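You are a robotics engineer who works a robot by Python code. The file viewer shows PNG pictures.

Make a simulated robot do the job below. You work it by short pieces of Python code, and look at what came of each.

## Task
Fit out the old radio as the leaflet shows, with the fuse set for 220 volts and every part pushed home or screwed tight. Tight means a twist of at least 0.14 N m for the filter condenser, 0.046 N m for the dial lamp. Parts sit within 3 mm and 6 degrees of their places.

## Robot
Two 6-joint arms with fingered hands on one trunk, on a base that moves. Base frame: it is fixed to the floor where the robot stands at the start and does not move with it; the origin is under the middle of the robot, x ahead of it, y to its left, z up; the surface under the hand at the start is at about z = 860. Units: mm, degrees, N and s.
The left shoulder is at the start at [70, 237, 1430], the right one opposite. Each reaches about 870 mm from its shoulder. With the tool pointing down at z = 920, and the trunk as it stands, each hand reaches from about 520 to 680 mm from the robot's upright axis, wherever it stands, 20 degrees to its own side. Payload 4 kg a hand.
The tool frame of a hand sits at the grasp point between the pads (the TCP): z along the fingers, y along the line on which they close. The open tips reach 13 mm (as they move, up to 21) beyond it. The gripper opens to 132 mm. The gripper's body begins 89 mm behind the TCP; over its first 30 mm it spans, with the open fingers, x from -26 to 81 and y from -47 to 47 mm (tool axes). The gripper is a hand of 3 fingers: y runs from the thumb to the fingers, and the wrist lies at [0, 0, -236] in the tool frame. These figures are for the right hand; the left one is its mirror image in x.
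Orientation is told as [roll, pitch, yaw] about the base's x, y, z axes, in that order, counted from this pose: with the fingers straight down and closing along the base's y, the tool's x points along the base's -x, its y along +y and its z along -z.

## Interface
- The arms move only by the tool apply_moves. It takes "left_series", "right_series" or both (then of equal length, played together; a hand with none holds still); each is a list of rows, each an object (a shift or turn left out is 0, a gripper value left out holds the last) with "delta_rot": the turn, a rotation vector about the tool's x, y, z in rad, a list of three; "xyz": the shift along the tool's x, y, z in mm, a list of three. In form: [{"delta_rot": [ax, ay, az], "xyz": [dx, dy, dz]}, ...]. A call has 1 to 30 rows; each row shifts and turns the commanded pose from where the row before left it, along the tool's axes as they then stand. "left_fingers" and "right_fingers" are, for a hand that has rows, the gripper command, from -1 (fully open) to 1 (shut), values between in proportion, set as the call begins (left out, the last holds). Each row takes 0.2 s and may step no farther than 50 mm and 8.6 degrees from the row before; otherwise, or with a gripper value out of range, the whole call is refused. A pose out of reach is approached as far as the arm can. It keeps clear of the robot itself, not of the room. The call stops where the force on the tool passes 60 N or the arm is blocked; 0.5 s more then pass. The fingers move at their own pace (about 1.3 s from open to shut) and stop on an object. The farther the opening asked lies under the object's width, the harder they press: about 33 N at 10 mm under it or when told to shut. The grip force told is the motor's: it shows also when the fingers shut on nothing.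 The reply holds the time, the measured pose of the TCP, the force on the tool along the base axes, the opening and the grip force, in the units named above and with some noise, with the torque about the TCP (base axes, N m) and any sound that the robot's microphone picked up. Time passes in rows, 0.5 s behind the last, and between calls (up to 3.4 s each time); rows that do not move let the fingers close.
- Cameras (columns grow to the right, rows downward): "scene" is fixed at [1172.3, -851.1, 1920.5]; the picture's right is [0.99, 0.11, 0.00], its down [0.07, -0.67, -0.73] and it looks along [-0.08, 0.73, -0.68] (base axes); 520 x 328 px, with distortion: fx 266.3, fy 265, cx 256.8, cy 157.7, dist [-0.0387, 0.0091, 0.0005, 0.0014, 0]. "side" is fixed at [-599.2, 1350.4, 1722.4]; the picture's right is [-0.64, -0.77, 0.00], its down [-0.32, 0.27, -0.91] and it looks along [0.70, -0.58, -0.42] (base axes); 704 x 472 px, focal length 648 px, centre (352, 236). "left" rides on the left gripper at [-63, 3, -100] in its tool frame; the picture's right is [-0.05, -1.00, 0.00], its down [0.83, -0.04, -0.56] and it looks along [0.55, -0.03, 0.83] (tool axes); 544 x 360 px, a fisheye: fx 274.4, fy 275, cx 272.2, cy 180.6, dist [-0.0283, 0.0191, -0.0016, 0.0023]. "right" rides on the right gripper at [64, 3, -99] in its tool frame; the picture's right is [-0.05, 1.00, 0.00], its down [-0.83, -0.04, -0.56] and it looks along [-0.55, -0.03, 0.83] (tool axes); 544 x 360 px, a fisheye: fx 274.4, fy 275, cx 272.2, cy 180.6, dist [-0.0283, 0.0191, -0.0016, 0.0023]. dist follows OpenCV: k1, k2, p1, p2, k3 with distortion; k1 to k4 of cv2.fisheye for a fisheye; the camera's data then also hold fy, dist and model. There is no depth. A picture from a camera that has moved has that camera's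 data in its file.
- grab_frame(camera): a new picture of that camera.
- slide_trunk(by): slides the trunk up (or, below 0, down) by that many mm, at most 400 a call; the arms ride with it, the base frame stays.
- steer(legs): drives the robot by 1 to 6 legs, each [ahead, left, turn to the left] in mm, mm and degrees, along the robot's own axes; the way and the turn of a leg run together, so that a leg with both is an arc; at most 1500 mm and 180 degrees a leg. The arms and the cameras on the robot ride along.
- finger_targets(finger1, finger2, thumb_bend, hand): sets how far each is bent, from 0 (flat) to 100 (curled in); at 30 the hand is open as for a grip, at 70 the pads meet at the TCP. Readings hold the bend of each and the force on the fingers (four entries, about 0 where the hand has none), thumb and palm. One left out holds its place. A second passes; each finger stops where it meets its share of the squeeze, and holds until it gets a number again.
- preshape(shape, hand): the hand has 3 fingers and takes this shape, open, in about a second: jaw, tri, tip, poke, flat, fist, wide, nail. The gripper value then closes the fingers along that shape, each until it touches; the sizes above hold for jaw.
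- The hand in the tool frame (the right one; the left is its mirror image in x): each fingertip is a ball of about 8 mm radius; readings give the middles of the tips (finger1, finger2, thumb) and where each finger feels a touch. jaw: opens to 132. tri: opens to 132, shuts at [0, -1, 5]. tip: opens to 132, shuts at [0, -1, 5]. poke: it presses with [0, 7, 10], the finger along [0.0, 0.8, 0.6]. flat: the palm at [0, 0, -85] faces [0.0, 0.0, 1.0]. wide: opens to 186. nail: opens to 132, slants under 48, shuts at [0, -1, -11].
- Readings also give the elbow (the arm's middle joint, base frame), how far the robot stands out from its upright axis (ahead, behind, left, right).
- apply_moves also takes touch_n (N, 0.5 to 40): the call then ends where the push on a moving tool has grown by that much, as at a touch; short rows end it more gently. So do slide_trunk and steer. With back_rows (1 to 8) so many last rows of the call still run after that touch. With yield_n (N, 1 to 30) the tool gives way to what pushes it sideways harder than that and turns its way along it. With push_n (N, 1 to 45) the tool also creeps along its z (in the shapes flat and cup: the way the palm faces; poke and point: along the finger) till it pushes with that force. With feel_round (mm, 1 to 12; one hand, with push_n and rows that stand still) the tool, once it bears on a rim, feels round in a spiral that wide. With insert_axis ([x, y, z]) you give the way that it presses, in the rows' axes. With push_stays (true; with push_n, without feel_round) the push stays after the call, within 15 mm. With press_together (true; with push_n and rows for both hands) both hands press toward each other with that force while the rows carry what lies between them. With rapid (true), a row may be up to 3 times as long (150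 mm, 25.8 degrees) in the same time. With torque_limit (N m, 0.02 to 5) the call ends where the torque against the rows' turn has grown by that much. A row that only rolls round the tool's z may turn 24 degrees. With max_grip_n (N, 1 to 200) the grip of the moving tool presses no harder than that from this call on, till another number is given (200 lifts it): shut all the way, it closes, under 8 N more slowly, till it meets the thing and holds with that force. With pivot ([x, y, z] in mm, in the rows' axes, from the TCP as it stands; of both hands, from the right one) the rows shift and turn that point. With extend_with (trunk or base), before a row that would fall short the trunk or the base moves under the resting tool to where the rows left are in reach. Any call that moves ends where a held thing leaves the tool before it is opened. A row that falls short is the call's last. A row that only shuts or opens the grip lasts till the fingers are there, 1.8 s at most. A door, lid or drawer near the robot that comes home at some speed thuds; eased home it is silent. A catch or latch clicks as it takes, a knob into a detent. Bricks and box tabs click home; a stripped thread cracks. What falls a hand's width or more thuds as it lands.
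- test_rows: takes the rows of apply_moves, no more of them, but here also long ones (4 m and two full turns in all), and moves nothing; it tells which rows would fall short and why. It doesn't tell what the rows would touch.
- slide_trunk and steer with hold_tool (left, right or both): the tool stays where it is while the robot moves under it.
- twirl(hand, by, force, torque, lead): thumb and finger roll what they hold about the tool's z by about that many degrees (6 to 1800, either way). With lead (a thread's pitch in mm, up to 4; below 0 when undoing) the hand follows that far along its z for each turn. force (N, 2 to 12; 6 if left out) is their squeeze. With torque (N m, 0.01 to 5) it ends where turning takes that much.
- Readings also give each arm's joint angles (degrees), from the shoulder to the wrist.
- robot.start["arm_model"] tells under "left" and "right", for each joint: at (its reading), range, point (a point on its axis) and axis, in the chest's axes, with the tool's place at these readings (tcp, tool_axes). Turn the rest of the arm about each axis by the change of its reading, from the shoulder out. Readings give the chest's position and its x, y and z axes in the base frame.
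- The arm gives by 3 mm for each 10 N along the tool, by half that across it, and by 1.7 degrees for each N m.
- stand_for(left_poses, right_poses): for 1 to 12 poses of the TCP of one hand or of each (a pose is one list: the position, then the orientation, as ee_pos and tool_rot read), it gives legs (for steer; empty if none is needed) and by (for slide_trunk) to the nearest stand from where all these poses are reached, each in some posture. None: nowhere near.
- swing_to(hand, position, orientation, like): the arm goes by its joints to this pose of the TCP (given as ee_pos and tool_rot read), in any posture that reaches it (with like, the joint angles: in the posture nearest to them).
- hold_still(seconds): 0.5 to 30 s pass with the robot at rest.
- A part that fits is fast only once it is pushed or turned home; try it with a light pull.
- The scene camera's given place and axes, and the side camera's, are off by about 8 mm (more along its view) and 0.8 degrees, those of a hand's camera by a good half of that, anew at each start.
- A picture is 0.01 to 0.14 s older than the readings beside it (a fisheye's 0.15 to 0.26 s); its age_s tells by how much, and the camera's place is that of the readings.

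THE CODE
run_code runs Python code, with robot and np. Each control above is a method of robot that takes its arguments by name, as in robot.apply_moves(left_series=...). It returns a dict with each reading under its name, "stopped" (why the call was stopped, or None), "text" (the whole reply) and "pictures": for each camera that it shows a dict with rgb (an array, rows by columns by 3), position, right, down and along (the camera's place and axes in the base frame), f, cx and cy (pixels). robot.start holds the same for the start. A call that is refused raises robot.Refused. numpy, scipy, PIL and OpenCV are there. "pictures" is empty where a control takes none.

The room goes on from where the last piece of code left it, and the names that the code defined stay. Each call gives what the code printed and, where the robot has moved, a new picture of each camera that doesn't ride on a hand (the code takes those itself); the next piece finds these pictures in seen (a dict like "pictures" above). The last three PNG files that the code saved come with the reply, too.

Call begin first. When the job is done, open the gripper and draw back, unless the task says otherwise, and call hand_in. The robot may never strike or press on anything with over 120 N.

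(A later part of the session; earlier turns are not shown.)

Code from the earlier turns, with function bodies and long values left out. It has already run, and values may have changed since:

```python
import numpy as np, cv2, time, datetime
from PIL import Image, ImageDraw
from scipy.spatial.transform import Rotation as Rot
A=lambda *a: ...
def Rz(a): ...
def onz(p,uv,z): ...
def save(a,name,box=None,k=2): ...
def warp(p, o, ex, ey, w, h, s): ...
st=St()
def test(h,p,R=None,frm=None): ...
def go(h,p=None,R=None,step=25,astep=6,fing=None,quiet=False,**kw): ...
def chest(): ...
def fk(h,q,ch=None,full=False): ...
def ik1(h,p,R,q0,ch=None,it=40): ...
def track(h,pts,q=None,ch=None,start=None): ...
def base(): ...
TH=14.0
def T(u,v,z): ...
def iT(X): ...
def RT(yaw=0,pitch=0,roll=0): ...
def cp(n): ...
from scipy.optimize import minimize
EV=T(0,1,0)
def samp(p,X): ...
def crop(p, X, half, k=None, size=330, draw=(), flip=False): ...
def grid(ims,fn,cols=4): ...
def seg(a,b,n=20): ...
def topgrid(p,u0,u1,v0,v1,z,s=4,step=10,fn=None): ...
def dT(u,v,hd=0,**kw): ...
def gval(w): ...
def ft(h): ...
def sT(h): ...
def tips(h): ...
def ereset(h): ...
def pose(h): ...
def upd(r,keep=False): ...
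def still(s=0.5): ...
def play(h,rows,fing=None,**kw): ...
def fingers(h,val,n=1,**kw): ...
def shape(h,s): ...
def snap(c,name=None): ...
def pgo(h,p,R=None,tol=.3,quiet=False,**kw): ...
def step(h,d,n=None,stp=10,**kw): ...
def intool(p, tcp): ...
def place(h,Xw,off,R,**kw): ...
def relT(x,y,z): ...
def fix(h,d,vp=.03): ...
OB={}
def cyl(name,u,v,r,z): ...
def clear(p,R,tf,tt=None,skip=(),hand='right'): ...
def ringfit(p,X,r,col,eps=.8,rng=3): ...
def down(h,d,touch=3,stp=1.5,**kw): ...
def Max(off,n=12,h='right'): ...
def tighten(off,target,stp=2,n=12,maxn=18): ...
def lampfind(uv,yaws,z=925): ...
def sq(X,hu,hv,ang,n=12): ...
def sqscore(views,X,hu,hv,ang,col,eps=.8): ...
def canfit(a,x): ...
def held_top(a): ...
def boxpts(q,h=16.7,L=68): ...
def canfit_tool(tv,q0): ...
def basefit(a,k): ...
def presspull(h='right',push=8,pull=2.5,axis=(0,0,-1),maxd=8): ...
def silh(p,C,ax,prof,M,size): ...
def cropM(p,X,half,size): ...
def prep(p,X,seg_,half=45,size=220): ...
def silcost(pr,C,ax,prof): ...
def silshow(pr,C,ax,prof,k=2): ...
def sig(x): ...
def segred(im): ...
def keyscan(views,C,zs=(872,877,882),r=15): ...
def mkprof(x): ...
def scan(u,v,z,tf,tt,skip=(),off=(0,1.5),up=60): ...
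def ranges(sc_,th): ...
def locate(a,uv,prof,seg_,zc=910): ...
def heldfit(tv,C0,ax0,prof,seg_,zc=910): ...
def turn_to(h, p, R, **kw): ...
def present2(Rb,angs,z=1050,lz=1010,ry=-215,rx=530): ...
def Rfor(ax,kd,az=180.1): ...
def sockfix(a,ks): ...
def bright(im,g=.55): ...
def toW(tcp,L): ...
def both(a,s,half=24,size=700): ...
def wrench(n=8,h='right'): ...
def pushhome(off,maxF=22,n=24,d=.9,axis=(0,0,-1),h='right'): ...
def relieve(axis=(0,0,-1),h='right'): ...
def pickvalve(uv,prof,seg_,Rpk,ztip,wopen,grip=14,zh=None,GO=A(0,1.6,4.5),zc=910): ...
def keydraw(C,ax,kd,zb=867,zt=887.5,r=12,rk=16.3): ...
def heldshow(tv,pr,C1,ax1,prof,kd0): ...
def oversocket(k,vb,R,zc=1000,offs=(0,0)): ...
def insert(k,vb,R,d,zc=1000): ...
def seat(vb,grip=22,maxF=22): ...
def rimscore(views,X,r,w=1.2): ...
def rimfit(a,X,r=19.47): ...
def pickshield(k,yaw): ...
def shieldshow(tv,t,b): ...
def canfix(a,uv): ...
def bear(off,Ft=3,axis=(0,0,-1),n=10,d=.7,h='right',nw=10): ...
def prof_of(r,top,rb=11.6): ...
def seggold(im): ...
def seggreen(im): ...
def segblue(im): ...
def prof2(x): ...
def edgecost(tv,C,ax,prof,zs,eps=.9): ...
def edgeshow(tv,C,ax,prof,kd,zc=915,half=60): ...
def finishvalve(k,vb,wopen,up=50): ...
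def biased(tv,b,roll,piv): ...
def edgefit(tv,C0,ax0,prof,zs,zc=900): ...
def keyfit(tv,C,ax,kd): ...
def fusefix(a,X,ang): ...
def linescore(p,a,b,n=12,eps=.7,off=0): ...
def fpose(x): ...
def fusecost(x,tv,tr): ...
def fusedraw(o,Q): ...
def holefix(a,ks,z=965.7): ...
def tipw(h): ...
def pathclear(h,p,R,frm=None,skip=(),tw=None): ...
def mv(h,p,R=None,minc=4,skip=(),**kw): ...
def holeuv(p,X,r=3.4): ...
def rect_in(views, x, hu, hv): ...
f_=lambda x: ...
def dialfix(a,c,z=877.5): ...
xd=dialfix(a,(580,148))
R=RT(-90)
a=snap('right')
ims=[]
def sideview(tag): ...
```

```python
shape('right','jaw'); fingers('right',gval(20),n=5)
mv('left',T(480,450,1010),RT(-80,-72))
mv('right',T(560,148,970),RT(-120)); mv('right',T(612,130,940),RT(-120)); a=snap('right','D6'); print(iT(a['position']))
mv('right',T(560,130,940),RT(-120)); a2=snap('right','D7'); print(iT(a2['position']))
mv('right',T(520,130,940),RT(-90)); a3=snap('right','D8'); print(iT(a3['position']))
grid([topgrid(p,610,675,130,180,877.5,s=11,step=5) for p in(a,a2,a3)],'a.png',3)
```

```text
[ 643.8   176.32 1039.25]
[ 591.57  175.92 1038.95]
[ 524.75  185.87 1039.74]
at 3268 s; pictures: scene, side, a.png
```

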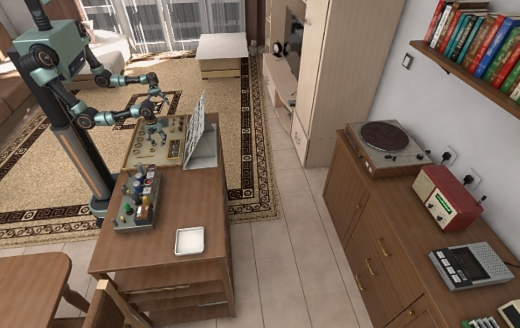

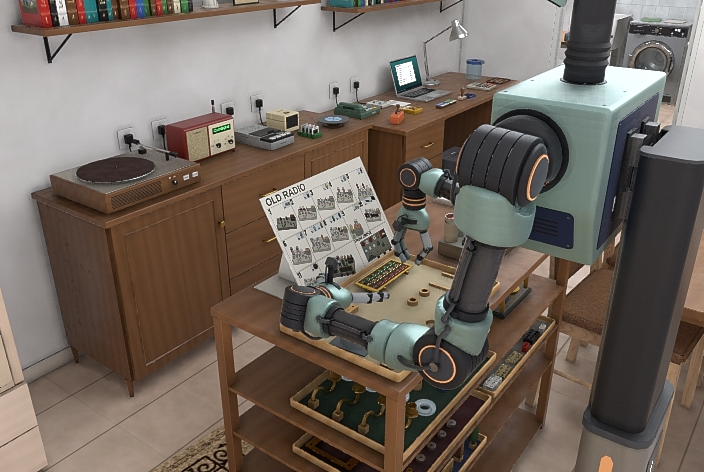

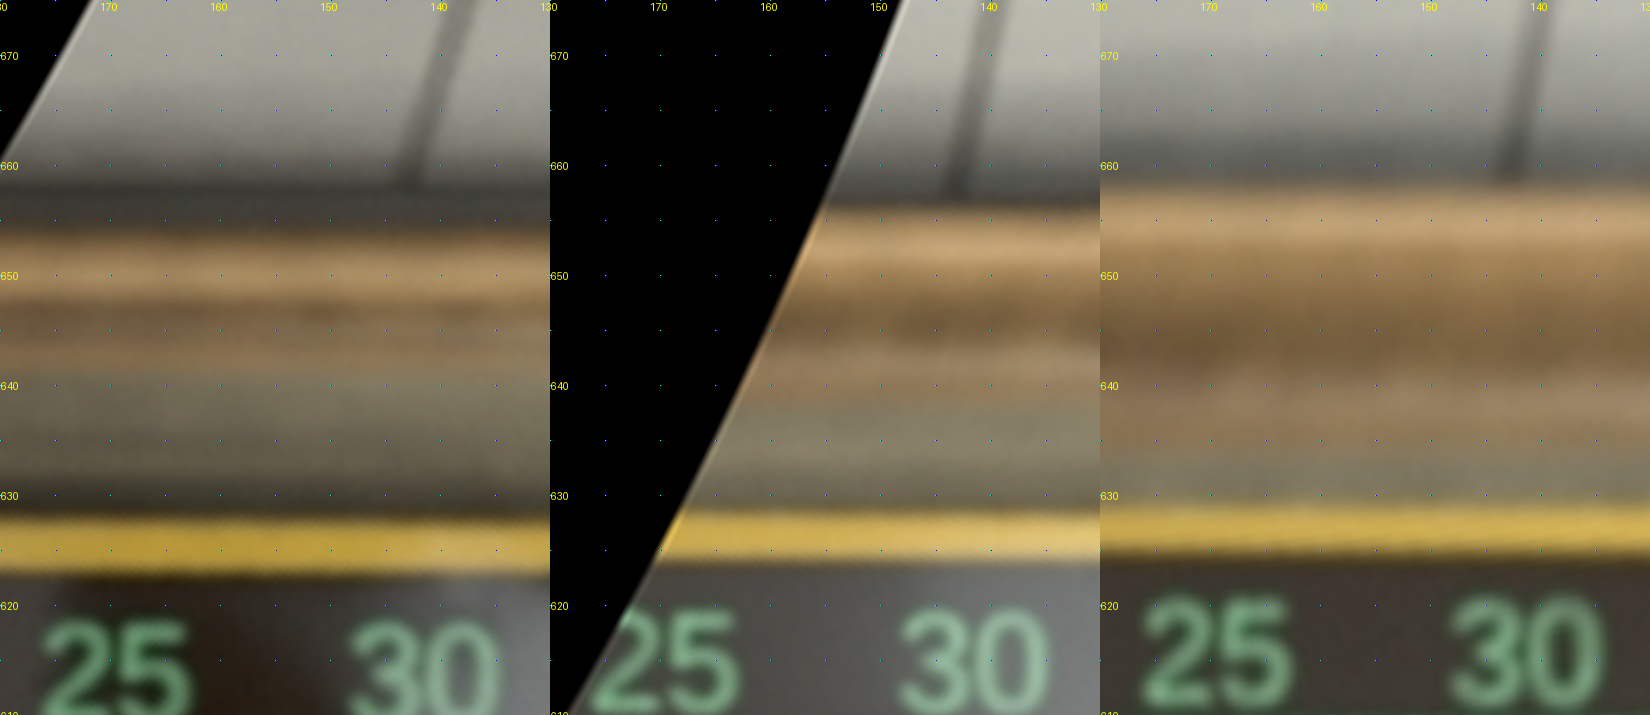

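```python
rings=[iT(onz(cp('LD1'),A(c)/2.5,876)) for c in((835,177),(834,220))]; print(rings)
OB['rimB']=('b',650.8,255,2.8,248,883,0)
for i,q in enumerate(rings): cyl('ring%d'%i,q[0],q[1],14,877)
def handpts(tf,tt=None):
    tt=tf+1 if tt is None else tt; P_=[]
    kf=np.interp(tf,[8,22,47,74],[28,41,59.5,71.5]); kz=np.interp(tf,[8,22,47,74],[-8,-10,-13,-15]); k2=np.interp(tf,[8,22,47,74],[46,51,57,62])
    kt=np.interp(tt,[9,22,49,76],[23,35,50.5,67]); kt2=np.interp(tt,[9,22,49,76],[48,53,58,54])
    fin=[(tf,5,8.5),(kf,kz,9.5),(k2,np.interp(tf,[22,47],[-39,-46]),10.5),(30,-85,11)]
    th=[(-tt,4,8.5),(-kt,np.interp(tt,[22,49],[-12,-16]),9.5),(-kt2,np.interp(tt,[22,49],[-37,-48]),11),(-33,-85,11)]
    for ch,xs in((fin,(-12,12)),(th,(0,))):
        for x in xs:
            for a,b in zip(ch[:-1],ch[1:]):
                for s in np.linspace(0,1,8): q=A(a)*(1-s)+A(b)*s; P_.append([x,q[0],q[1],q[2]])
    for x in(-8,10):
        for y in(-28,0,28): P_.append([x,y,-105,19])
    for x in(40,62): P_.append([x,0,-108,20])
    return np.array(P_)
R=RT(-90); fingers('right',-1,n=6); ft('right')
print([(v,clear(T(563.5,v,883),R,74.4,76),clear(T(545,v,883),R,74.4,76)) for v in(140,148,156)])
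mv('right',T(563.5,148,925),R); a=snap('right'); xd=dialfix(a,(590,148)); print(xd)
```

```text
[array([459.13, 157.44, 876.  ]), array([459.55, 215.76, 876.  ])]
 w 131.2 g 0.1 tips [[11.3, 73.4, 5.3], [-11.9, 74.0, 5.4], [0.3, -75.7, 4.2]] ff [0.0, 0.0, 0.0, 0.0, 0.1, 0.0] {}
[(140, (1.6, 'rimB'), (-2.1, 'ring0')), (148, (1.6, 'rimB'), (-6.5, 'ring0')), (156, (1.6, 'rimB'), (-6.5, 'ring0'))]
[591.96 147.23  -0.09]
at 3272 s; pictures: scene, side
```

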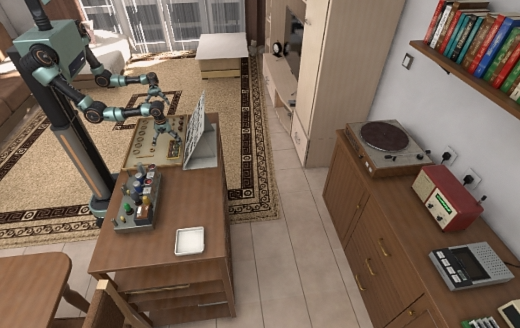

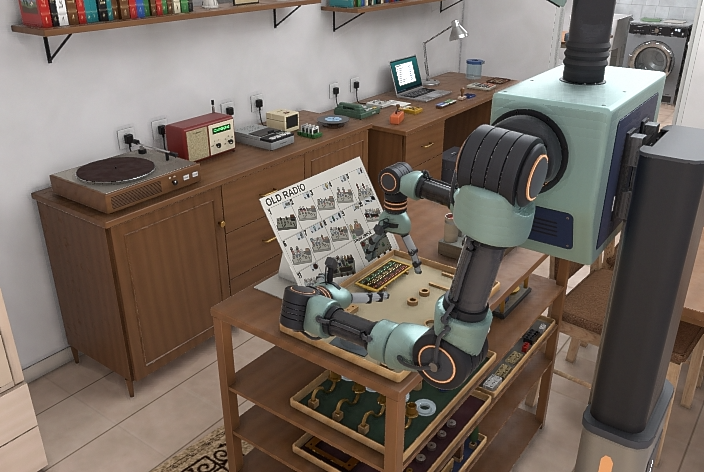

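```python
R=RT(-90,0,-4); tipo=A(0,74,5.2); Xt=T(637.3,xd[1],877.5)
print(clear(Xt-R@tipo,R,74.4,76),clear(Xt-T(16,0,0)-R@tipo,R,74.4,76))
place('right',Xt+A(0,0,22),tipo,R); a=snap('right')
r=down('right',22,2,1); print(iT(tips('right').T).T); ft('right')
if not r['stopped']:
    for i in range(4):
        r=step('right',(-4.2,0,0),stp=1,touch_n=5); print(iT(st.r['right_force']),st.r['right_finger forces'])
        if r['stopped']: break
    step('right',(2,0,0)); step('right',(0,0,20),stp=4); still()
a=snap('right'); xd=dialfix(a,(580,148)); print(xd); save(a,'a.png')
```

```text
(1.8, 'rimB') (3.2, 'tray')
right t 3273.5 uvz [564.  147.3 909.8] rpy [ -4.   0. -90.] F [-0.1 -0.2 -0.2] M [0.005, 0.019, 0.02] w 131.4 g 0.1 q [ 31   5   0  59   4 -94  -2]
right t 3279.2 uvz [563.7 147.2 887.8] rpy [ -4.   0. -90.] F [ 0.7  0.3 -0.2] M [0.01, -0.002, 0.03] w 131.4 g 0.1 q [ 32   5   0  54   4 -90  -3]
  meanF [-0.02  0.   -0.31]
[[636.5  158.47 877.44]
 [637.09 135.27 877.3 ]
 [487.84 147.47 888.94]]
 w 131.4 g 0.1 tips [[11.3, 73.4, 5.3], [-11.9, 74.0, 5.4], [0.3, -75.7, 4.2]] ff [0.0, 0.1, 0.1, 0.0, 0.0, 0.0] {}
[0.41 0.41 0.3 ] [0.1, 0.2, 0.0, 0.0, 0.1, 0.0]
[-0.17  0.15  1.3 ] [0.2, 0.3, 0.0, 0.1, 0.1, 0.0]
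[0.41 0.82 0.4 ] [0.3, 0.2, 0.0, 0.0, 0.1, 0.1]
[-0.51  0.44 -0.7 ] [0.2, 0.2, 0.1, 0.0, 0.0, 0.0]
[577.52 147.17  -0.2 ]
at 3287 s; pictures: scene, side, a.png
```

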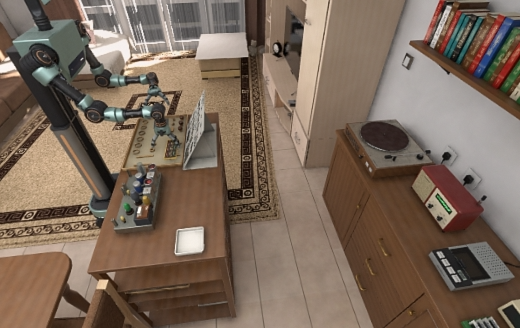

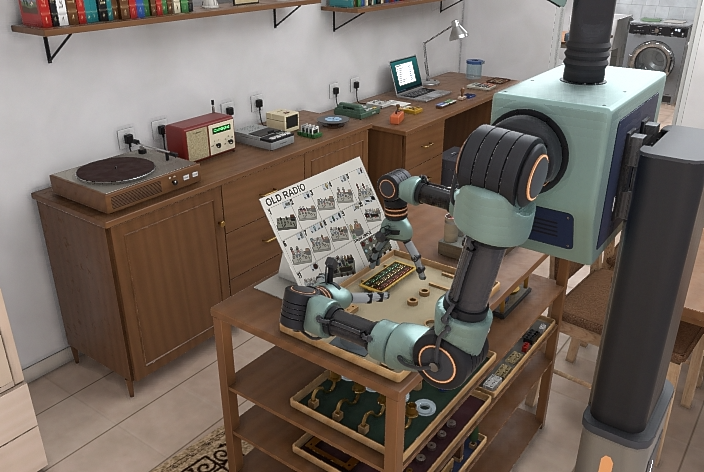

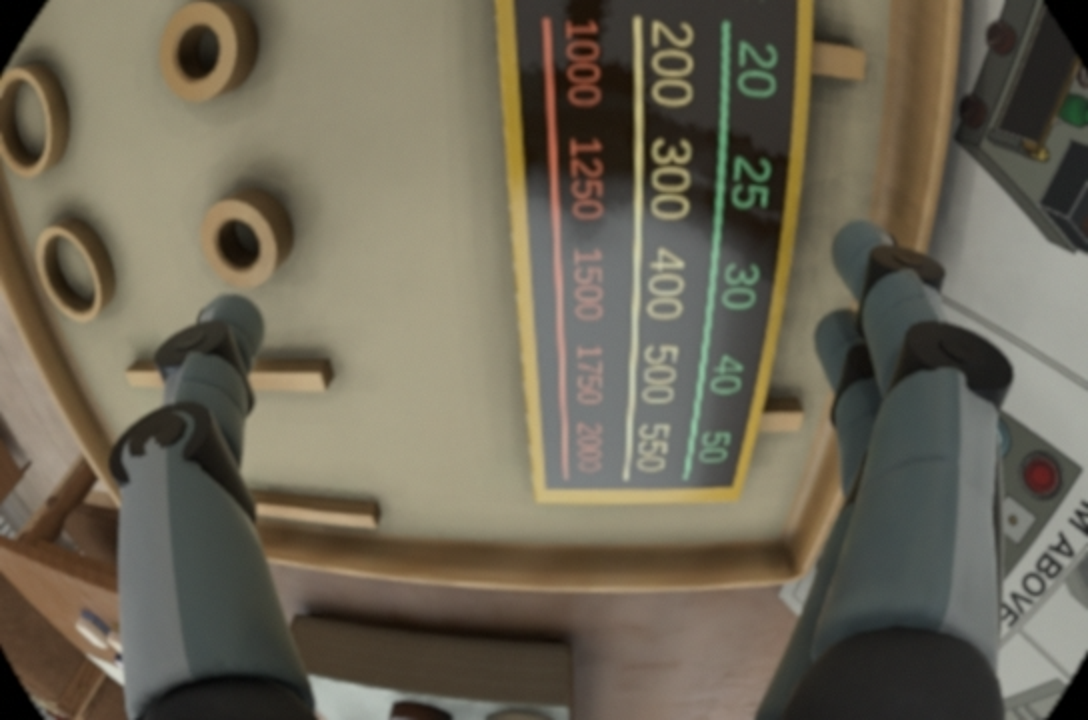

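```python
R=RT(-90+xd[2]); mv('right',T(565,xd[1],915),R); fingers('right',gval(80),n=4); mv('right',T(xd[0]+.5,xd[1],905),R); ft('right')
a=snap('right'); x2=dialfix(a,xd[:2]); print(x2); fix('right',-T(x2[0]-xd[0],x2[1]-xd[1],0))
print(clear(T(xd[0]+.5,xd[1],880.6),R,48,49))
pgo('right',T(xd[0]+.5,xd[1],895),R,quiet=True)
r=go('right',T(xd[0]+.5,xd[1],880.6),R,step=1.5,touch_n=2,quiet=True); still(); sT('right'); ft('right')
if not r['stopped']:
    F0,M0=wrench(6); tcp0=pose('right')
    fingers('right',1,n=3,max_grip_n=12); still(2); sT('right'); ft('right')
    step('right',(0,0,5),stp=1); still(1); ft('right'); F1,M1=wrench(6); print(F1-F0,M1-M0)
    a=snap('right'); save(a,'a.png')
```

```text
w 80.1 g 0.0 tips [[12.9, 48.1, 4.6], [-12.3, 48.0, 5.3], [0.4, -49.6, 3.6]] ff [0.0, 0.0, 0.1, 0.1, 0.0, 0.0] {}
[578.32 148.57  -0.52]
(1.1, 'tray')
right t 3295.6 uvz [578.1 147.5 880.3] rpy [  0.    0.  -90.2] F [-0.4  0.6  0.1] M [-0.015, 0.024, 0.01] w 80.1 g 0.1 q [ 32   5   0  52   4 -84  -3]
 w 80.1 g 0.1 tips [[12.9, 48.1, 4.6], [-12.3, 48.0, 5.3], [0.4, -49.6, 3.6]] ff [0.0, 0.1, 0.0, 0.1, 0.0, 0.0] {}
right t 3302.1 uvz [578.1 147.5 880.3] rpy [  0.    0.  -90.2] F [ 1.  -0.2  0.2] M [0.01, -0.002, -0.01] w 66.6 g 12.3 q [ 32   5   0  52   4 -85  -3]
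 w 66.6 g 12.3 tips [[11.0, 41.0, 4.1], [-11.9, 41.0, 4.7], [-0.2, -43.7, 3.9]] ff [6.0, 5.8, 0.0, 0.0, 11.9, 0.0] {'right_touch': [[13.1, 35.0, 5.0], [-11.6, 36.4, 4.9], [-0.3, -35.8, 4.5]]}
 w 66.6 g 12.0 tips [[11.0, 41.0, 4.1], [-11.9, 41.0, 4.7], [-0.2, -43.7, 3.9]] ff [5.9, 5.9, 0.1, 0.1, 11.9, 0.0] {'right_touch': [[11.7, 35.0, 4.8], [-11.2, 36.0, 5.9], [0.5, -35.4, 3.6]]}
[-0.07 -0.01 -1.24] [-0.   -0.01  0.01]
at 3308 s; pictures: scene, side, a.png
```

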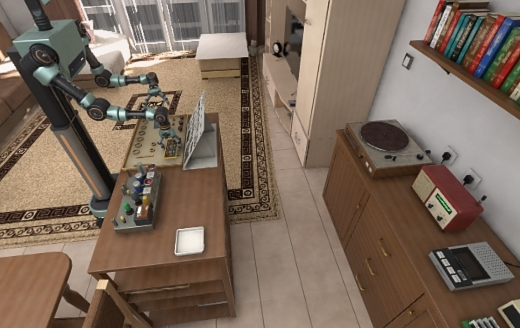

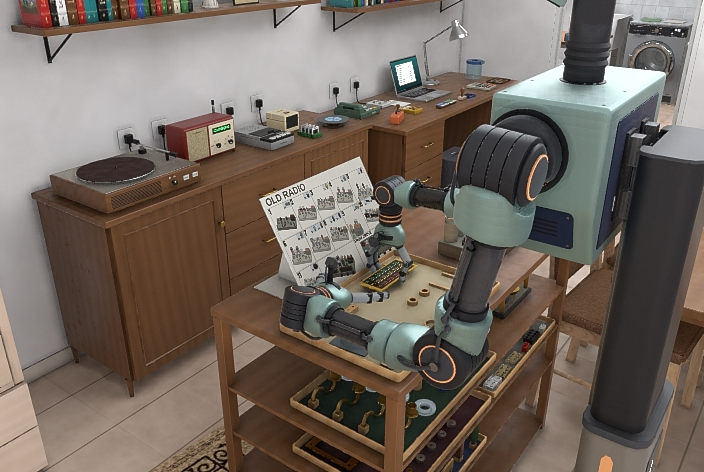

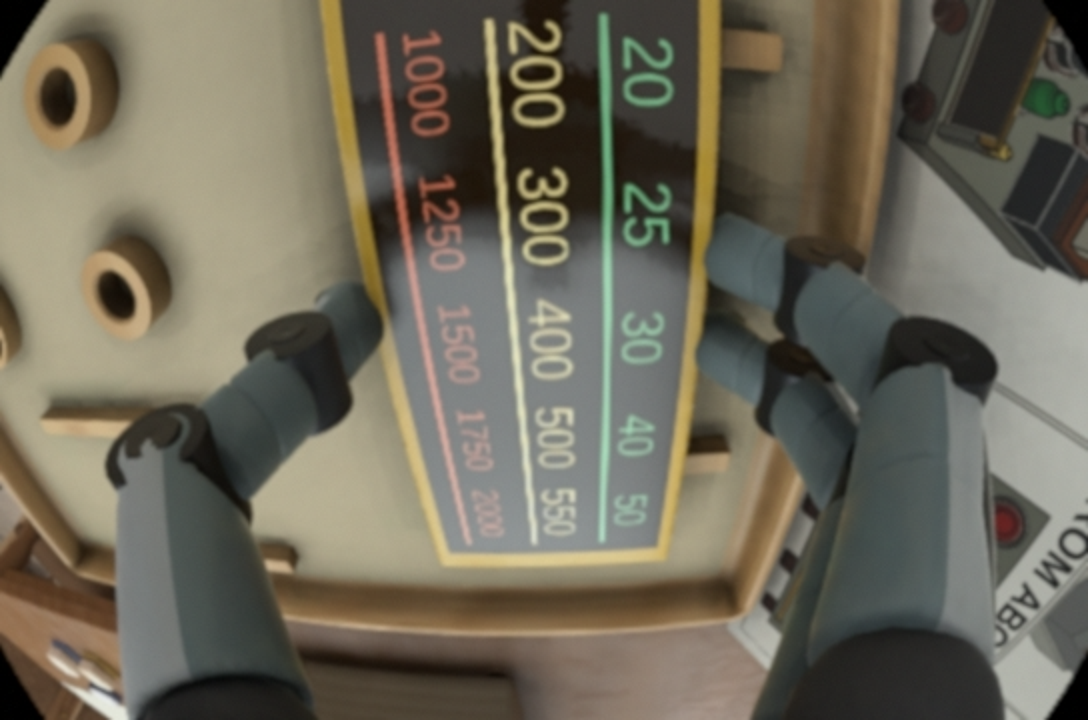

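```python
a0=a
def shift_between(a,b,box):
    g=lambda p:cv2.cvtColor(p['rgb'],cv2.COLOR_RGB2GRAY).astype(np.float32)[box[1]:box[3],box[0]:box[2]]
    h=lambda x:x-cv2.GaussianBlur(x,(0,0),3)
    W=np.eye(2,3,dtype=np.float32); c,W=cv2.findTransformECC(h(g(a)),h(g(b)),W,cv2.MOTION_TRANSLATION); return W[:,2].round(2),round(c,2)
def dialcreep():
    a=snap('right'); print('creep',shift_between(a0,a,(185,10,340,70)),shift_between(a0,a,(225,215,330,275)),st.r['right_width'],st.r['right_gripper_force']); return a
step('right',(-10,0,25),stp=3); still(3); dialcreep()
pgo('right',T(530,170,975),RT(-90),step=10,quiet=True); still(2); dialcreep()
mv('left',T(505,385,945),RT(-85,-80)); l=snap('left'); tcp=pose('right'); tvd=[intool(l,tcp)]
def dialpts(o,Q,t=4): 
    E_=[]
    for z in(0,t):
        c=[o+Q@A(sx*90,sy*36,z) for sx,sy in((1,1),(1,-1),(-1,-1),(-1,1),(1,1))]; E_.append(np.vstack([seg(c[i],c[i+1],24 if i%2 else 10) for i in range(4)]))
    return E_
do=A(0,-.5,2.7); dQ=np.eye(3)
grid([crop(tvd[0],A(60,0,0),60,size=900,draw=dialpts(do,dQ))],'a.png',1)
```

```text
creep (array([0.01, 0.  ], dtype=float32), 1.0) (array([ 0.  , -0.03], dtype=float32), 1.0) 66.6 11.8
creep (array([ 0.  , -0.01], dtype=float32), 1.0) (array([ 0.03, -0.1 ], dtype=float32), 1.0) 66.6 11.8
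at 3320 s; pictures: scene, side, a.png
```

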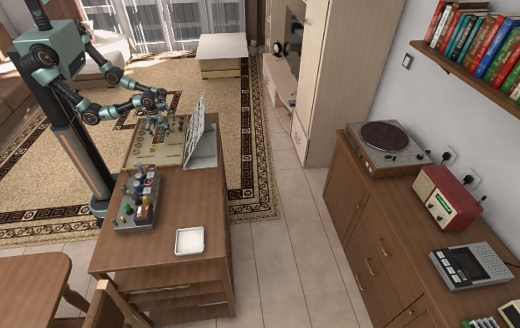

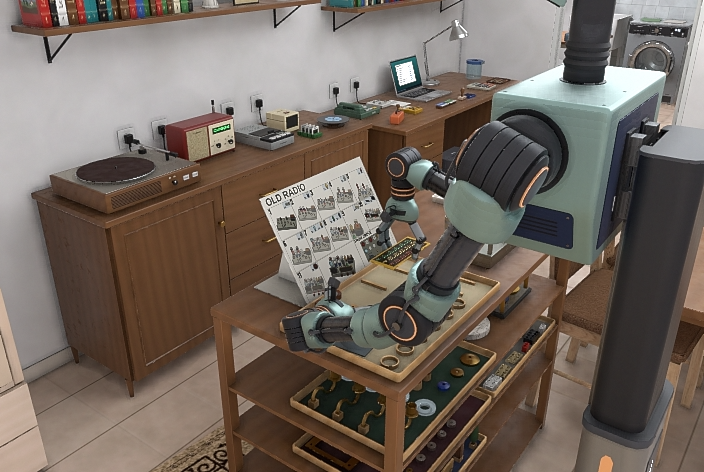

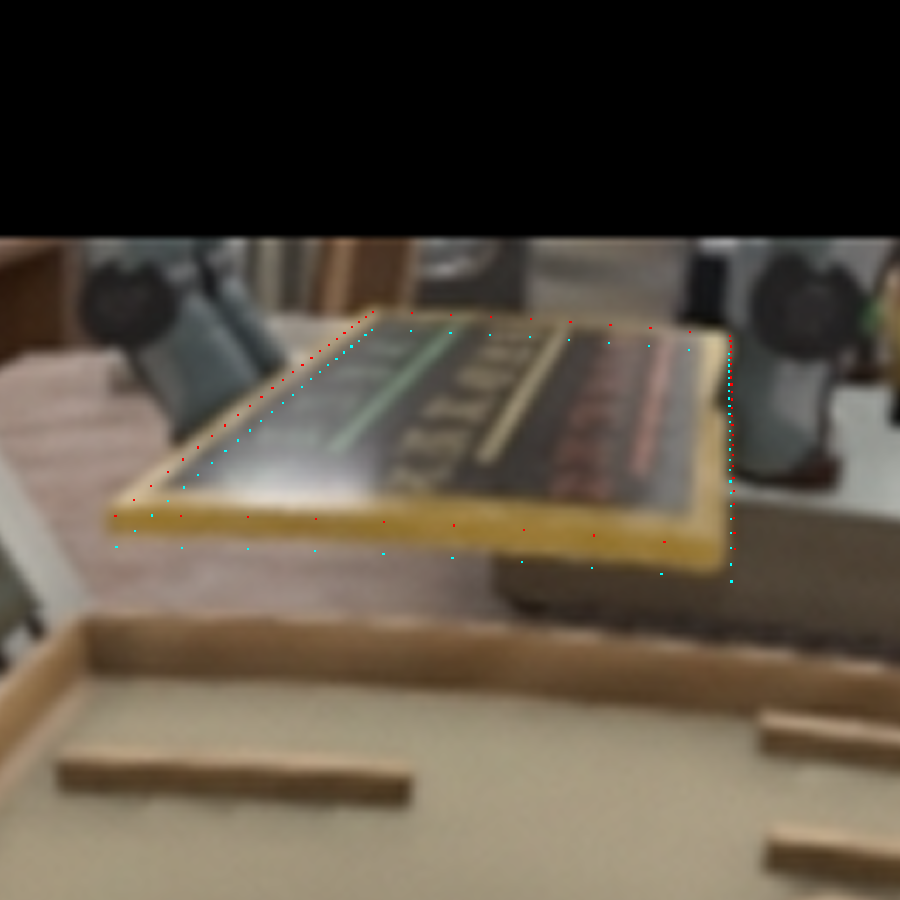

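```python
for y in(-130,-180,-50,0):
    pgo('right',T(520,190,975),RT(y),quiet=True,astep=6); l=snap('left'); tvd.append(intool(l,pose('right')))
pgo('right',T(520,190,975),RT(-90),quiet=True,astep=6); ar=dialcreep(); tr=intool(ar,pose('right'))
def dpose(x): return A(x[0],x[1],x[2]),Rot.from_rotvec(A(x[3]/36,x[4]/90,x[5]/90)).as_matrix()
def dialcost(x):
    o,Q=dpose(x); W=lambda *q:o+Q@A(*q); t=0
    for p in biased(tvd,x[6],0,A(0,0,0)):
        p['position']=p['position']+A(0,0,x[7])
        for sg in(-1,1):
            t+=linescore(p,W(-82.1,sg*31.6,0),W(82.1,sg*31.6,0),30,eps=.6)+linescore(p,W(sg*82.1,-30,0),W(sg*82.1,30,0),15,eps=.6)
        c=Q.T@(p['position']-o)
        if abs(c[0])>100: t+=linescore(p,W(np.sign(c[0])*90,-35,4),W(np.sign(c[0])*90,35,4),15)
        if abs(c[1])>50: t+=linescore(p,W(-88,np.sign(c[1])*36,4),W(88,np.sign(c[1])*36,4),30)
    for sg in(-1,1): t+=3*linescore(tr,W(-82.1,sg*31.6,0),W(55,sg*31.6,0),40,eps=.45)
    t+=3*linescore(tr,W(-82.1,-30,0),W(-82.1,30,0),15,eps=.6)
    return -t
for p in tvd+[tr]: samp(p,A(0,0,0)[None])
best=None
for x0 in(A(0,-.5,2.7,0,0,0,0,0),A(0,0,2.2,0,.5,0,.7,0),A(0,-.5,2.7,0,0,0,.7,-1)):
    s_=minimize(dialcost,x0,method='Nelder-Mead',options=dict(initial_simplex=x0+np.vstack([np.zeros(8),np.eye(8)*.6]),xatol=.02,fatol=1e-3,maxfev=1500)); print(round(s_.fun,1),s_.x.round(2))
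    if best is None or s_.fun<best.fun: best=s_
x=best.x; do,dQ=dpose(x); tb=biased(tvd,x[6],0,A(0,0,0))
for p in tb: p['position']=p['position']+A(0,0,x[7])
grid([crop(p,A(0,0,15),105,size=620,draw=dialpts(do,dQ))[130:490] for p in tb+[tr]],'a.png',3)
RD=Rz(TH)@np.array([[0,0,1],[1,0,0],[0,1,0.]])
b=base(); bu=iT((b[0],b[1],0)); ch=chest()
for dz in(-150,-200,-250):
    c2=(ch[0]+T(-290-bu[0],20-bu[1],dz),ch[1]); q,e=ik1('right',T(387,-296,962),RD,A(0,10,0,100,0,-20,0),c2); print(dz,q.round(),round(e,1),iT(fk('right',q,c2,True)[2][2]))
```

```text
creep (array([-0.18, -0.06], dtype=float32), 1.0) (array([-0.1 , -0.19], dtype=float32), 0.99) 66.5 11.7
-229.8 [ 0.93 -0.21  0.74  0.03  0.61  0.42  1.24 -1.  ]
-229.8 [ 1.01 -0.21  0.71  0.05  0.59  0.42  1.17 -1.01]
-229.8 [ 1.05 -0.21  0.69  0.06  0.58  0.4   1.13 -1.01]
-150 [  5.  15.   0.  86.  32.  -2. -17.] 0.2 [-165.6  -284.3   979.66]
-200 [  5.  17.   0.  95.   8. -10.  10.] 0.0 [-164.99 -296.7   933.49]
-250 [  7.  20.   0. 102.   7. -19.  14.] 0.0 [-157.59 -309.87  889.64]
at 3339 s; pictures: scene, side, a.png
```

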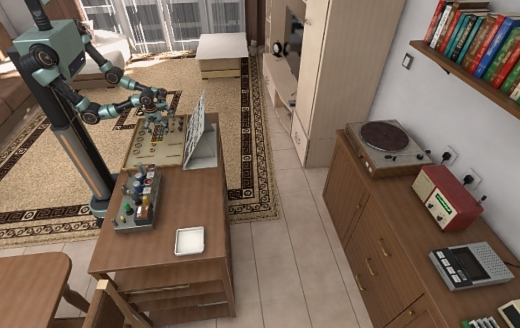

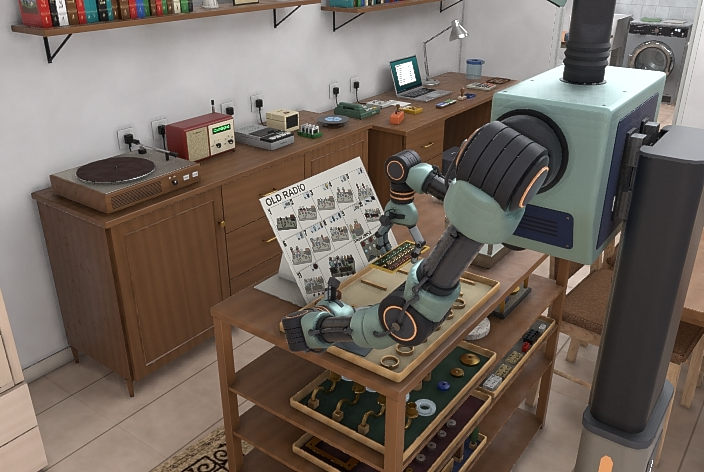

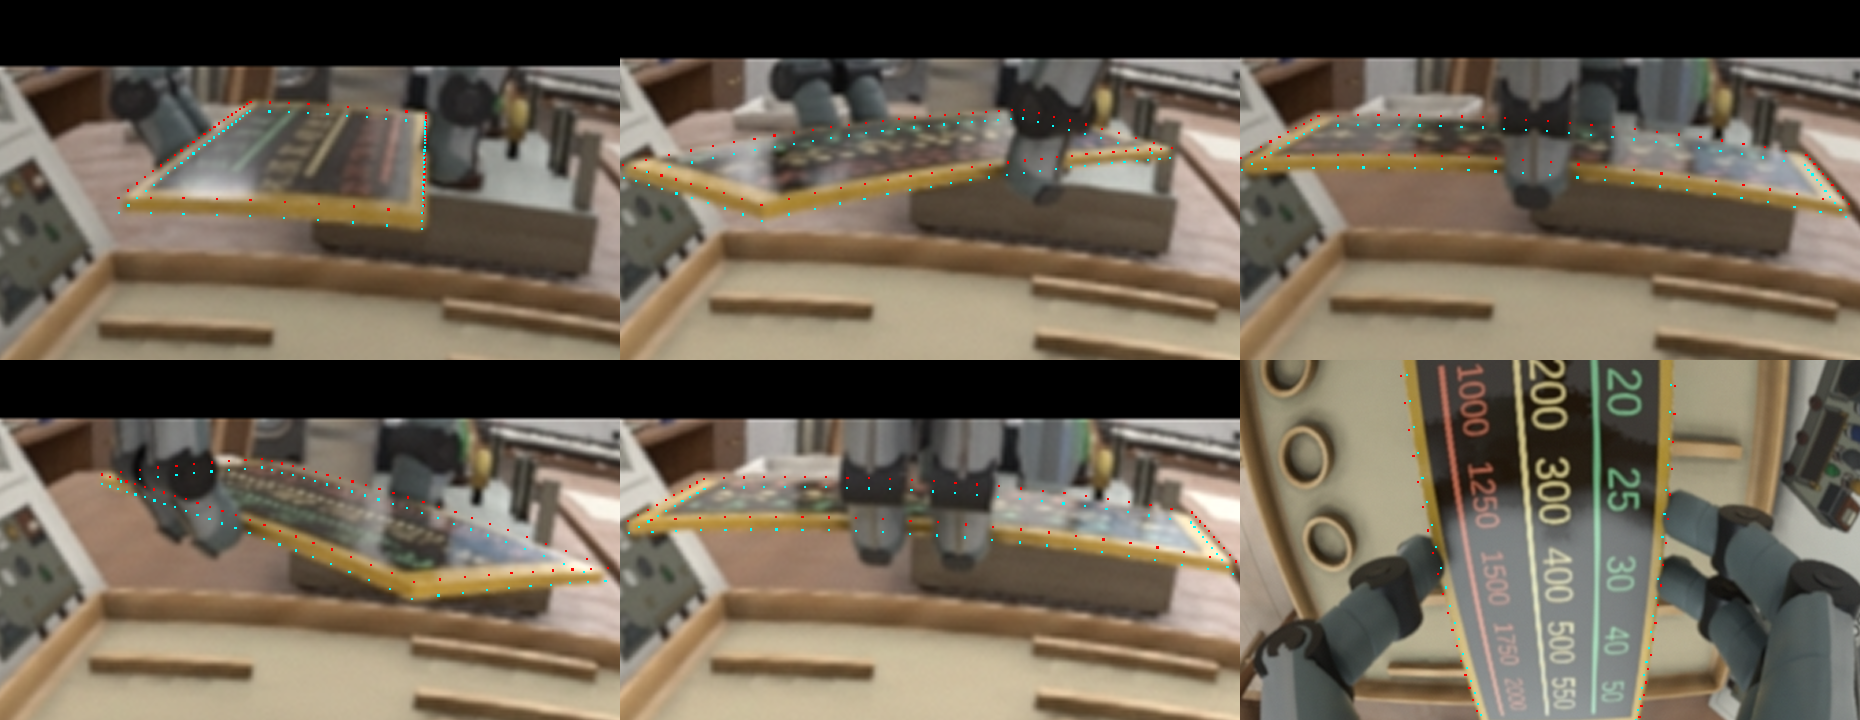

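```python
pgo('right',T(545,145,1000),RT(-90),quiet=True,step=12)
mv('left',relT(470,60,1020),RT(-78,-82)); mv('left',relT(470,120,1040),RT(-70,-82))
dT(-170,425); dialcreep()
def Rpit(a): return Rot.from_rotvec(-EV*np.radians(a)).as_matrix()@RT(-90)
print(np.abs(Rpit(90)-RD).max())
pgo('right',T(460,130,1020),Rpit(50),step=12,astep=4); dialcreep()
upd(robot.slide_trunk(by=-130,hold_tool='both')); sT('right'); sT('left')
pgo('right',T(480,130,1025),Rpit(65),step=12,astep=4); 
upd(robot.slide_trunk(by=-120,hold_tool='both')); sT('right'); sT('left')
pgo('right',T(490,120,1030),RD,step=12,astep=4); dialcreep(); print(iT(st.r['right_elbow']),iT(st.r['left_elbow']))
```

```text
base [-278.4  372.6   13.7]
base uv [-179.99  428.88]
creep (array([-0.22, -0.06], dtype=float32), 1.0) (array([-0.1 , -0.21], dtype=float32), 0.99) 66.5 12.2
2.220446049250313e-16
right t 3355.3 uvz [ 459.9  129.9 1019.8] rpy [ 50.  -0. -90.] F [-0.7 -0.7 -1.5] M [-0.019, 0.005, 0.0] w 66.5 g 11.8 q [  8  11   0  97  11 -54   1]
creep (array([-0.72, -0.03], dtype=float32), 0.98) (array([-0.36, -0.33], dtype=float32), 0.95) 66.5 11.8
right t 3358.0 uvz [ 459.8  129.4 1019.8] rpy [ 49.7  -0.2 -89.7] F [-1.1  0.7 -1. ] M [-0.005, 0.063, -0.01] w 66.5 g 11.9 q [ 15  15   0 111  13 -76   5]
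left t 3358.0 uvz [ 296.2  544.  1039.8] rpy [ -0.6 -82.  -69.8] F [-0.3 -0.4 -0.5] M [-0.024, -0.015, -0.02] w 131.6 g 0.1 q [ -4  25   0 112  99 -65  22]
right t 3360.6 uvz [ 479.9  129.9 1025. ] rpy [ 65.   0. -90.] F [ 0.   0.6 -1.5] M [-0.019, 0.005, 0.03] w 66.5 g 11.9 q [  9  14   0 110  10 -52   6]
right t 3362.8 uvz [ 480.6  129.7 1025.9] rpy [ 65.3  -0.1 -90.1] F [-0.7 -0.7 -1.7] M [-0.002, 0.032, 0.01] w 66.5 g 11.6 q [ 21  18   0 118  13 -73   9]
left t 3362.8 uvz [ 297.9  544.5 1040.5] rpy [ -0.5 -82.1 -69.9] F [-0.2 -0.4 -0.2] M [0.0, -0.041, 0.0] w 131.6 g 0.1 q [  6  35   0 124 100 -61  44]
right t 3365.5 uvz [ 490.  120. 1030.] rpy [ 90.    0.1 -90. ] F [ 0.5 -0.5 -1.6] M [-0.005, 0.022, -0.03] w 66.5 g 11.7 q [  9  19   0 114   5 -32  14]
creep (array([-1.08,  0.03], dtype=float32), 0.98) (array([-0.51, -0.44], dtype=float32), 0.95) 66.5 11.7
[-32.99  87.17 884.6 ] [-47.35 853.4  924.9 ]
at 3365 s; pictures: scene, side
```

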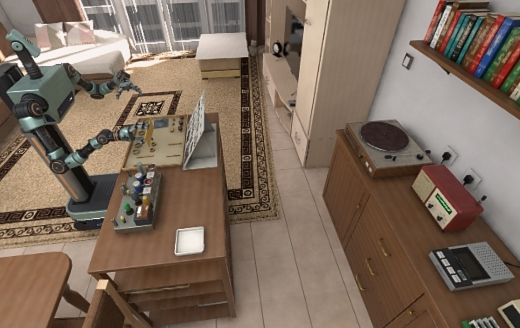

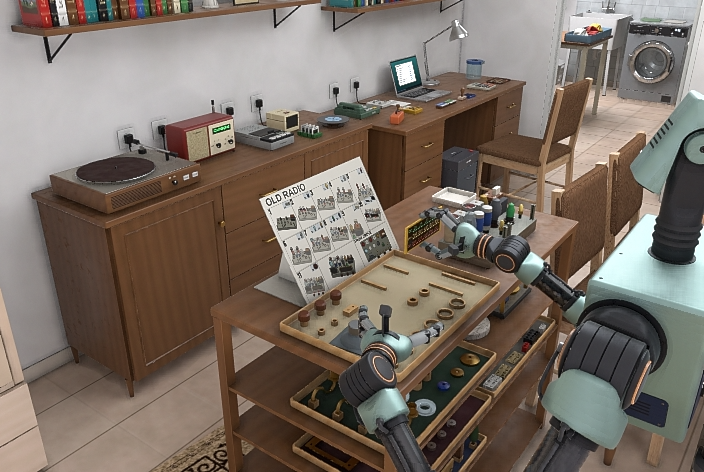

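```python
dT(-290,425); pgo('right',relT(655,-305,1030),RD,step=12,quiet=True)
dT(-290,15); sT('right'); dialcreep(); print(iT(st.r['right_elbow']))
for pz in((T(392,-90,1040),RT(-85,-78)),(T(380,-60,1045),RT(-80,-75)),(T(370,-60,1045),RT(-70,-75))):
    print(track('left',[pz]), test('left',*pz)['text'][:300])
```

```text
base [-377.4  345.1   14. ]
base uv [-282.7   426.15]
base [-286.   -53.2   14.6]
base uv [-290.37   17.57]
right t 3372.9 uvz [ 367.4 -286.  1029.8] rpy [ 90.1   0.1 -89.3] F [ 0.2 -0.5 -0.7] M [-0.015, -0.017, 0.0] w 66.5 g 11.8 q [  8  16   0 118   4 -35  12]
creep (array([-1.15,  0.05], dtype=float32), 0.98) (array([-0.56, -0.44], dtype=float32), 0.96) 66.5 11.8
[-144.69 -310.42  879.5 ]
(array([ 60., -12.,   0.,  41.,  70., -79.,  15.]), np.float64(11.3), np.float64(0.1)) every row is in reach
left fingertips at the last pose, as now bent (base frame): [[474.0, 26.0, 1051.0], [473.0, 30.0, 1028.0], [332.0, -20.0, 1040.0]]
(array([ 52., -11.,   0.,  60.,  63., -82.,  26.]), np.float64(12.4), np.float64(0.1)) every row is in reach
left fingertips at the last pose, as now bent (base frame): [[454.0, 58.0, 1056.0], [452.0, 64.0, 1033.0], [316.0, 1.0, 1044.0]]
(array([ 42., -14.,   0.,  77.,  53., -78.,  36.]), np.float64(8.8), np.float64(0.2)) every row is in reach
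left fingertips at the last pose, as now bent (base frame): [[439.0, 68.0, 1056.0], [436.0, 73.0, 1033.0], [313.0, -12.0, 1044.0]]
at 3373 s; pictures: scene, side
```

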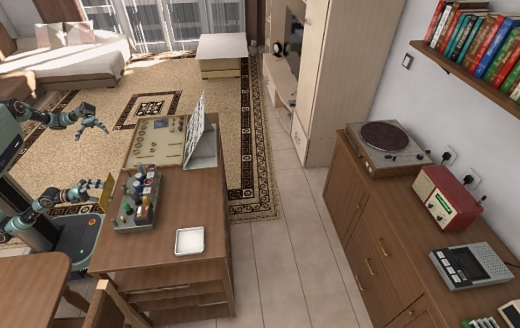

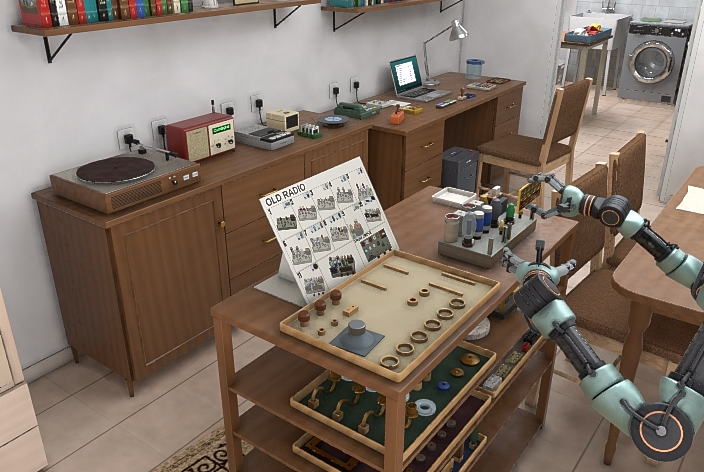

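```python
fingers('left',gval(80),n=4)
mv('left',T(330,20,1050),RT(-75,-82)); mv('left',T(390,-100,1042),RT(-88,-84)); sT('left')
do=A(.8,-.55,1.3); dQ=Rot.from_rotvec(A(0,.5/90,.42/90)).as_matrix(); db=do+dQ@A(0,-36,2); R=RD@dQ.T
DV=-296.0; DU=392.2
place('right',T(DU,DV,990),db,R,step=8,quiet=True); place('right',T(DU,DV,961),db,R,step=5)
POST={'p1':(-80.5,-1),'p2':(-177.5,1),'p3':(-205.2,-1),'p4':(-386.6,1)}
def postpts(k,du=0,dv=0,z=955):
    v,sg=POST[k]; v+=dv; u=DU+du
    c=[(-2.5,6.3),(-2.5,0),(2.5,0),(2.5,6.3),(5.3,6.3),(5.3,-2.8),(-5.3,-2.8),(-5.3,6.3),(-2.5,6.3)]
    c=[T(u+a_,v+sg*b__,z) for a_,b__ in c]; return np.vstack([seg(c[i],c[i+1],5) for i in range(8)])
def dialview(fn='a.png',draw=True):
    a=snap('right'); l=snap('left'); tcp=pose('right'); dr=[np.vstack([postpts(k) for k in POST])]+toW(tcp,dialpts(do,dQ))
    ims=[]
    for d_ in([],dr):
        ims+=[bright(crop(l,T(DU,-207,957),20,size=460,draw=d_),.75),bright(crop(l,T(DU,-384,957),30,size=460,draw=d_),.75),bright(crop(a,T(DU,-384,957),20,size=460,draw=d_),.75)]
    grid(ims,fn,3); return a,l
a,l=dialview(); grid([cv2.resize(p['rgb'],None,fx=1.6,fy=1.6,interpolation=cv2.INTER_CUBIC) for p in(l,a)],'b.png',2)
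```

```text
left t 3382.9 uvz [ 390.  -100.1 1042.2] rpy [  0.7 -84.  -88.6] F [-0.1  0.8  0.5] M [0.005, -0.022, 0.0] w 81.5 g 0.1 q [ 59 -11   0  39  78 -81  10]
right t 3388.2 uvz [ 389.  -297.   997.6] rpy [ 90.   -0.3 -90.3] F [-0.1 -0.4 -1.3] M [0.024, 0.015, 0.0] w 66.5 g 11.9 q [  9  15   0 110   3 -28  11]
at 3388 s; pictures: scene, side, a.png, b.png
```

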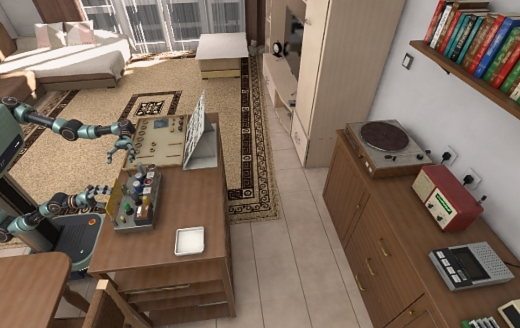

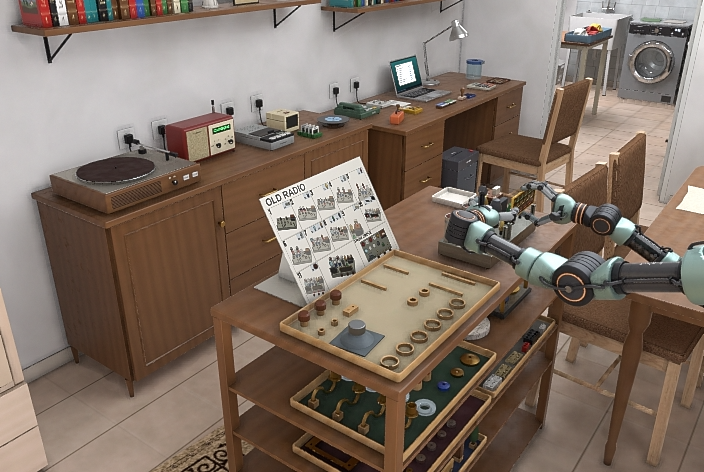

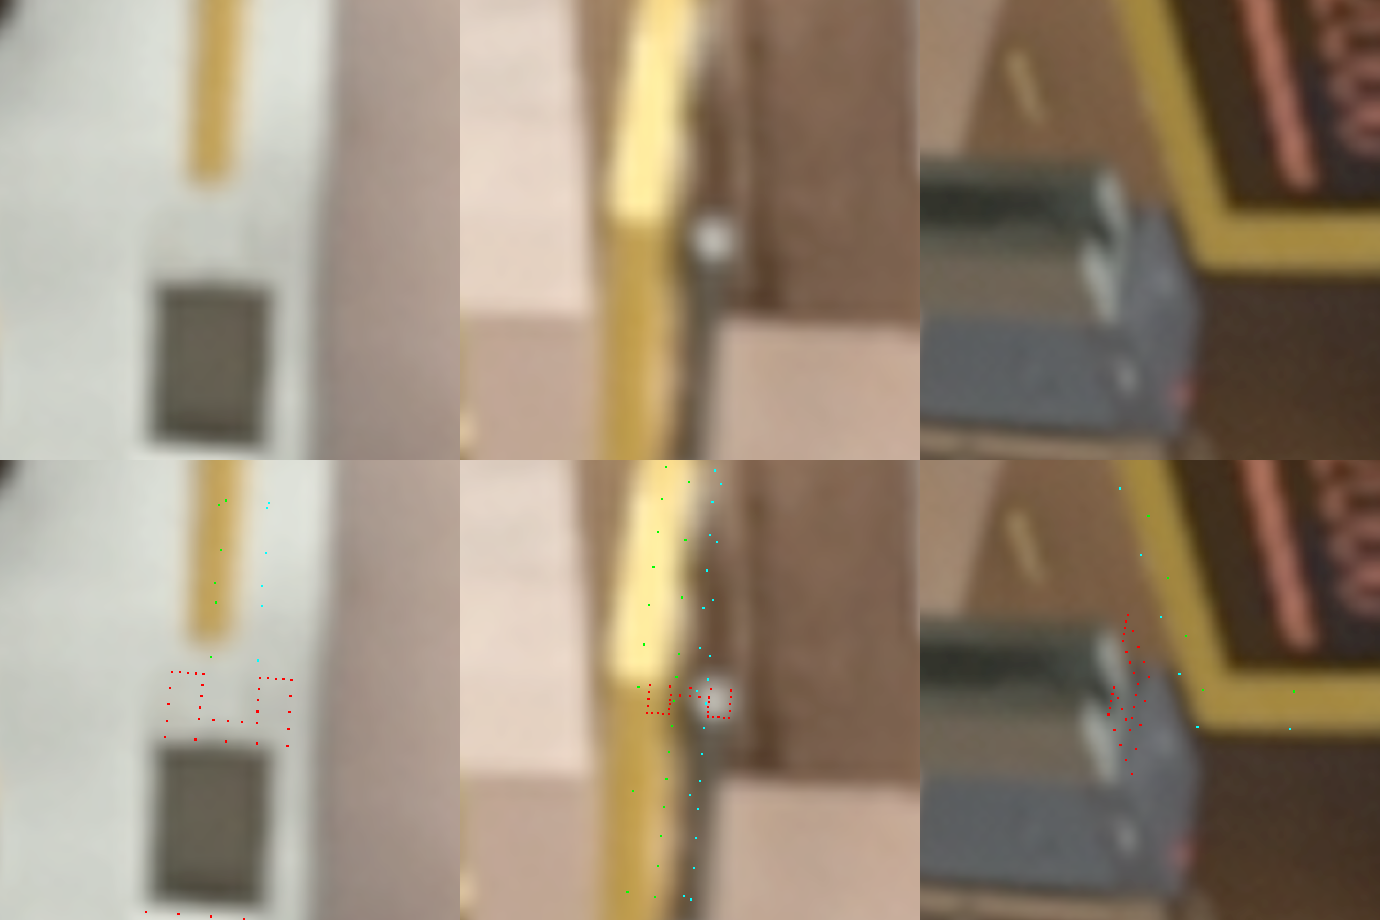

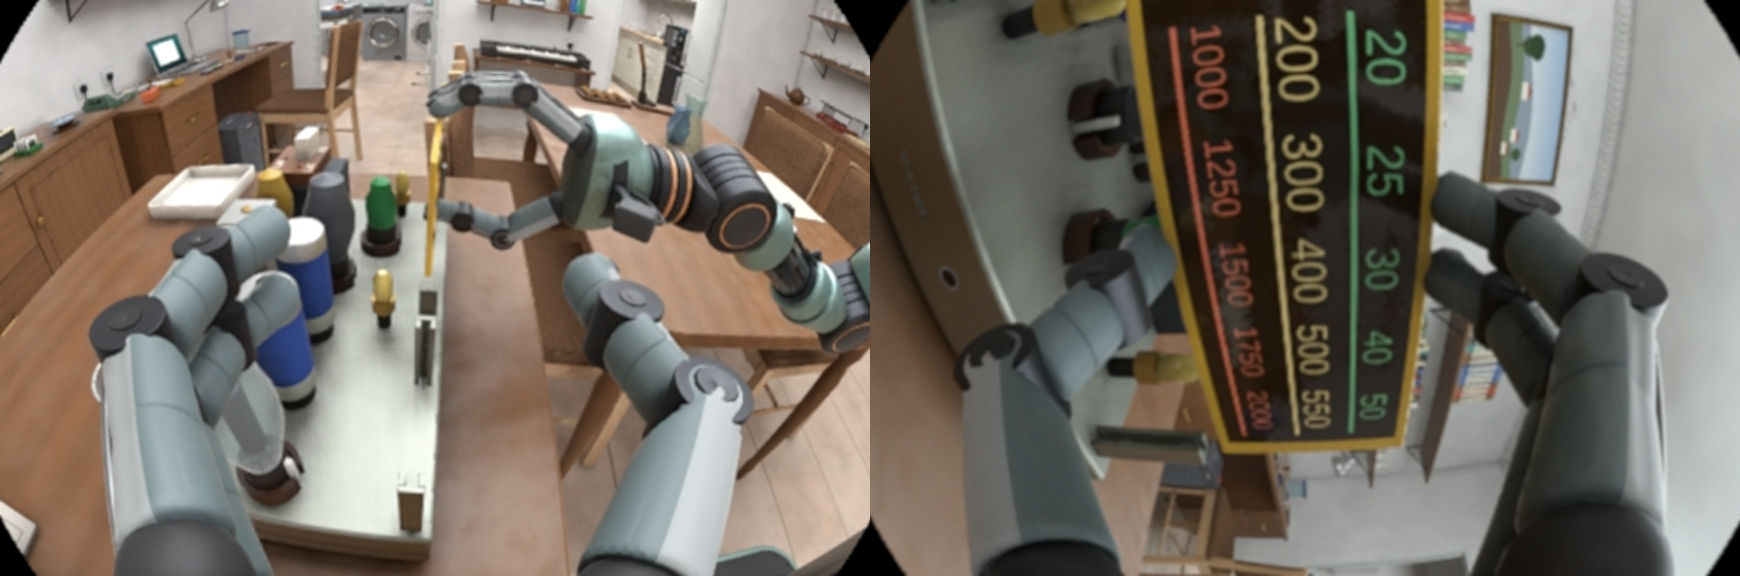

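```python
step('right',(-.8,0,-5),stp=1.5,touch_n=1.5); still(.6); sT('right')
a,l=dialview('a.png')
pL1=pose('left')
pz=(T(335,-120,1005),RT(-52,-84)); print(track('left',[pz]),pathclear('left',*pz),test('left',*pz)['text'][:200])
```

```text
right t 3389.9 uvz [ 388.  -297.   992.7] rpy [ 90.   -0.3 -90.3] F [-0.9  0.3 -0.6] M [-0.041, -0.0, 0.0] w 66.5 g 11.8 q [  8  15   0 110   3 -28  11]
(array([ 18., -23.,   0.,  95.,  34., -61.,  29.]), np.float64(0.0), np.float64(108.1)) (15.9, 'glassN') left hand would fall short: row 24 (row 24: the arm would meet the robot's body; short by 3.0 mm and 1.0 degrees; the last pose is in reach with the trunk moved by -500.0 mm; with extend_with the robo
at 3390 s; pictures: scene, side, a.png
```

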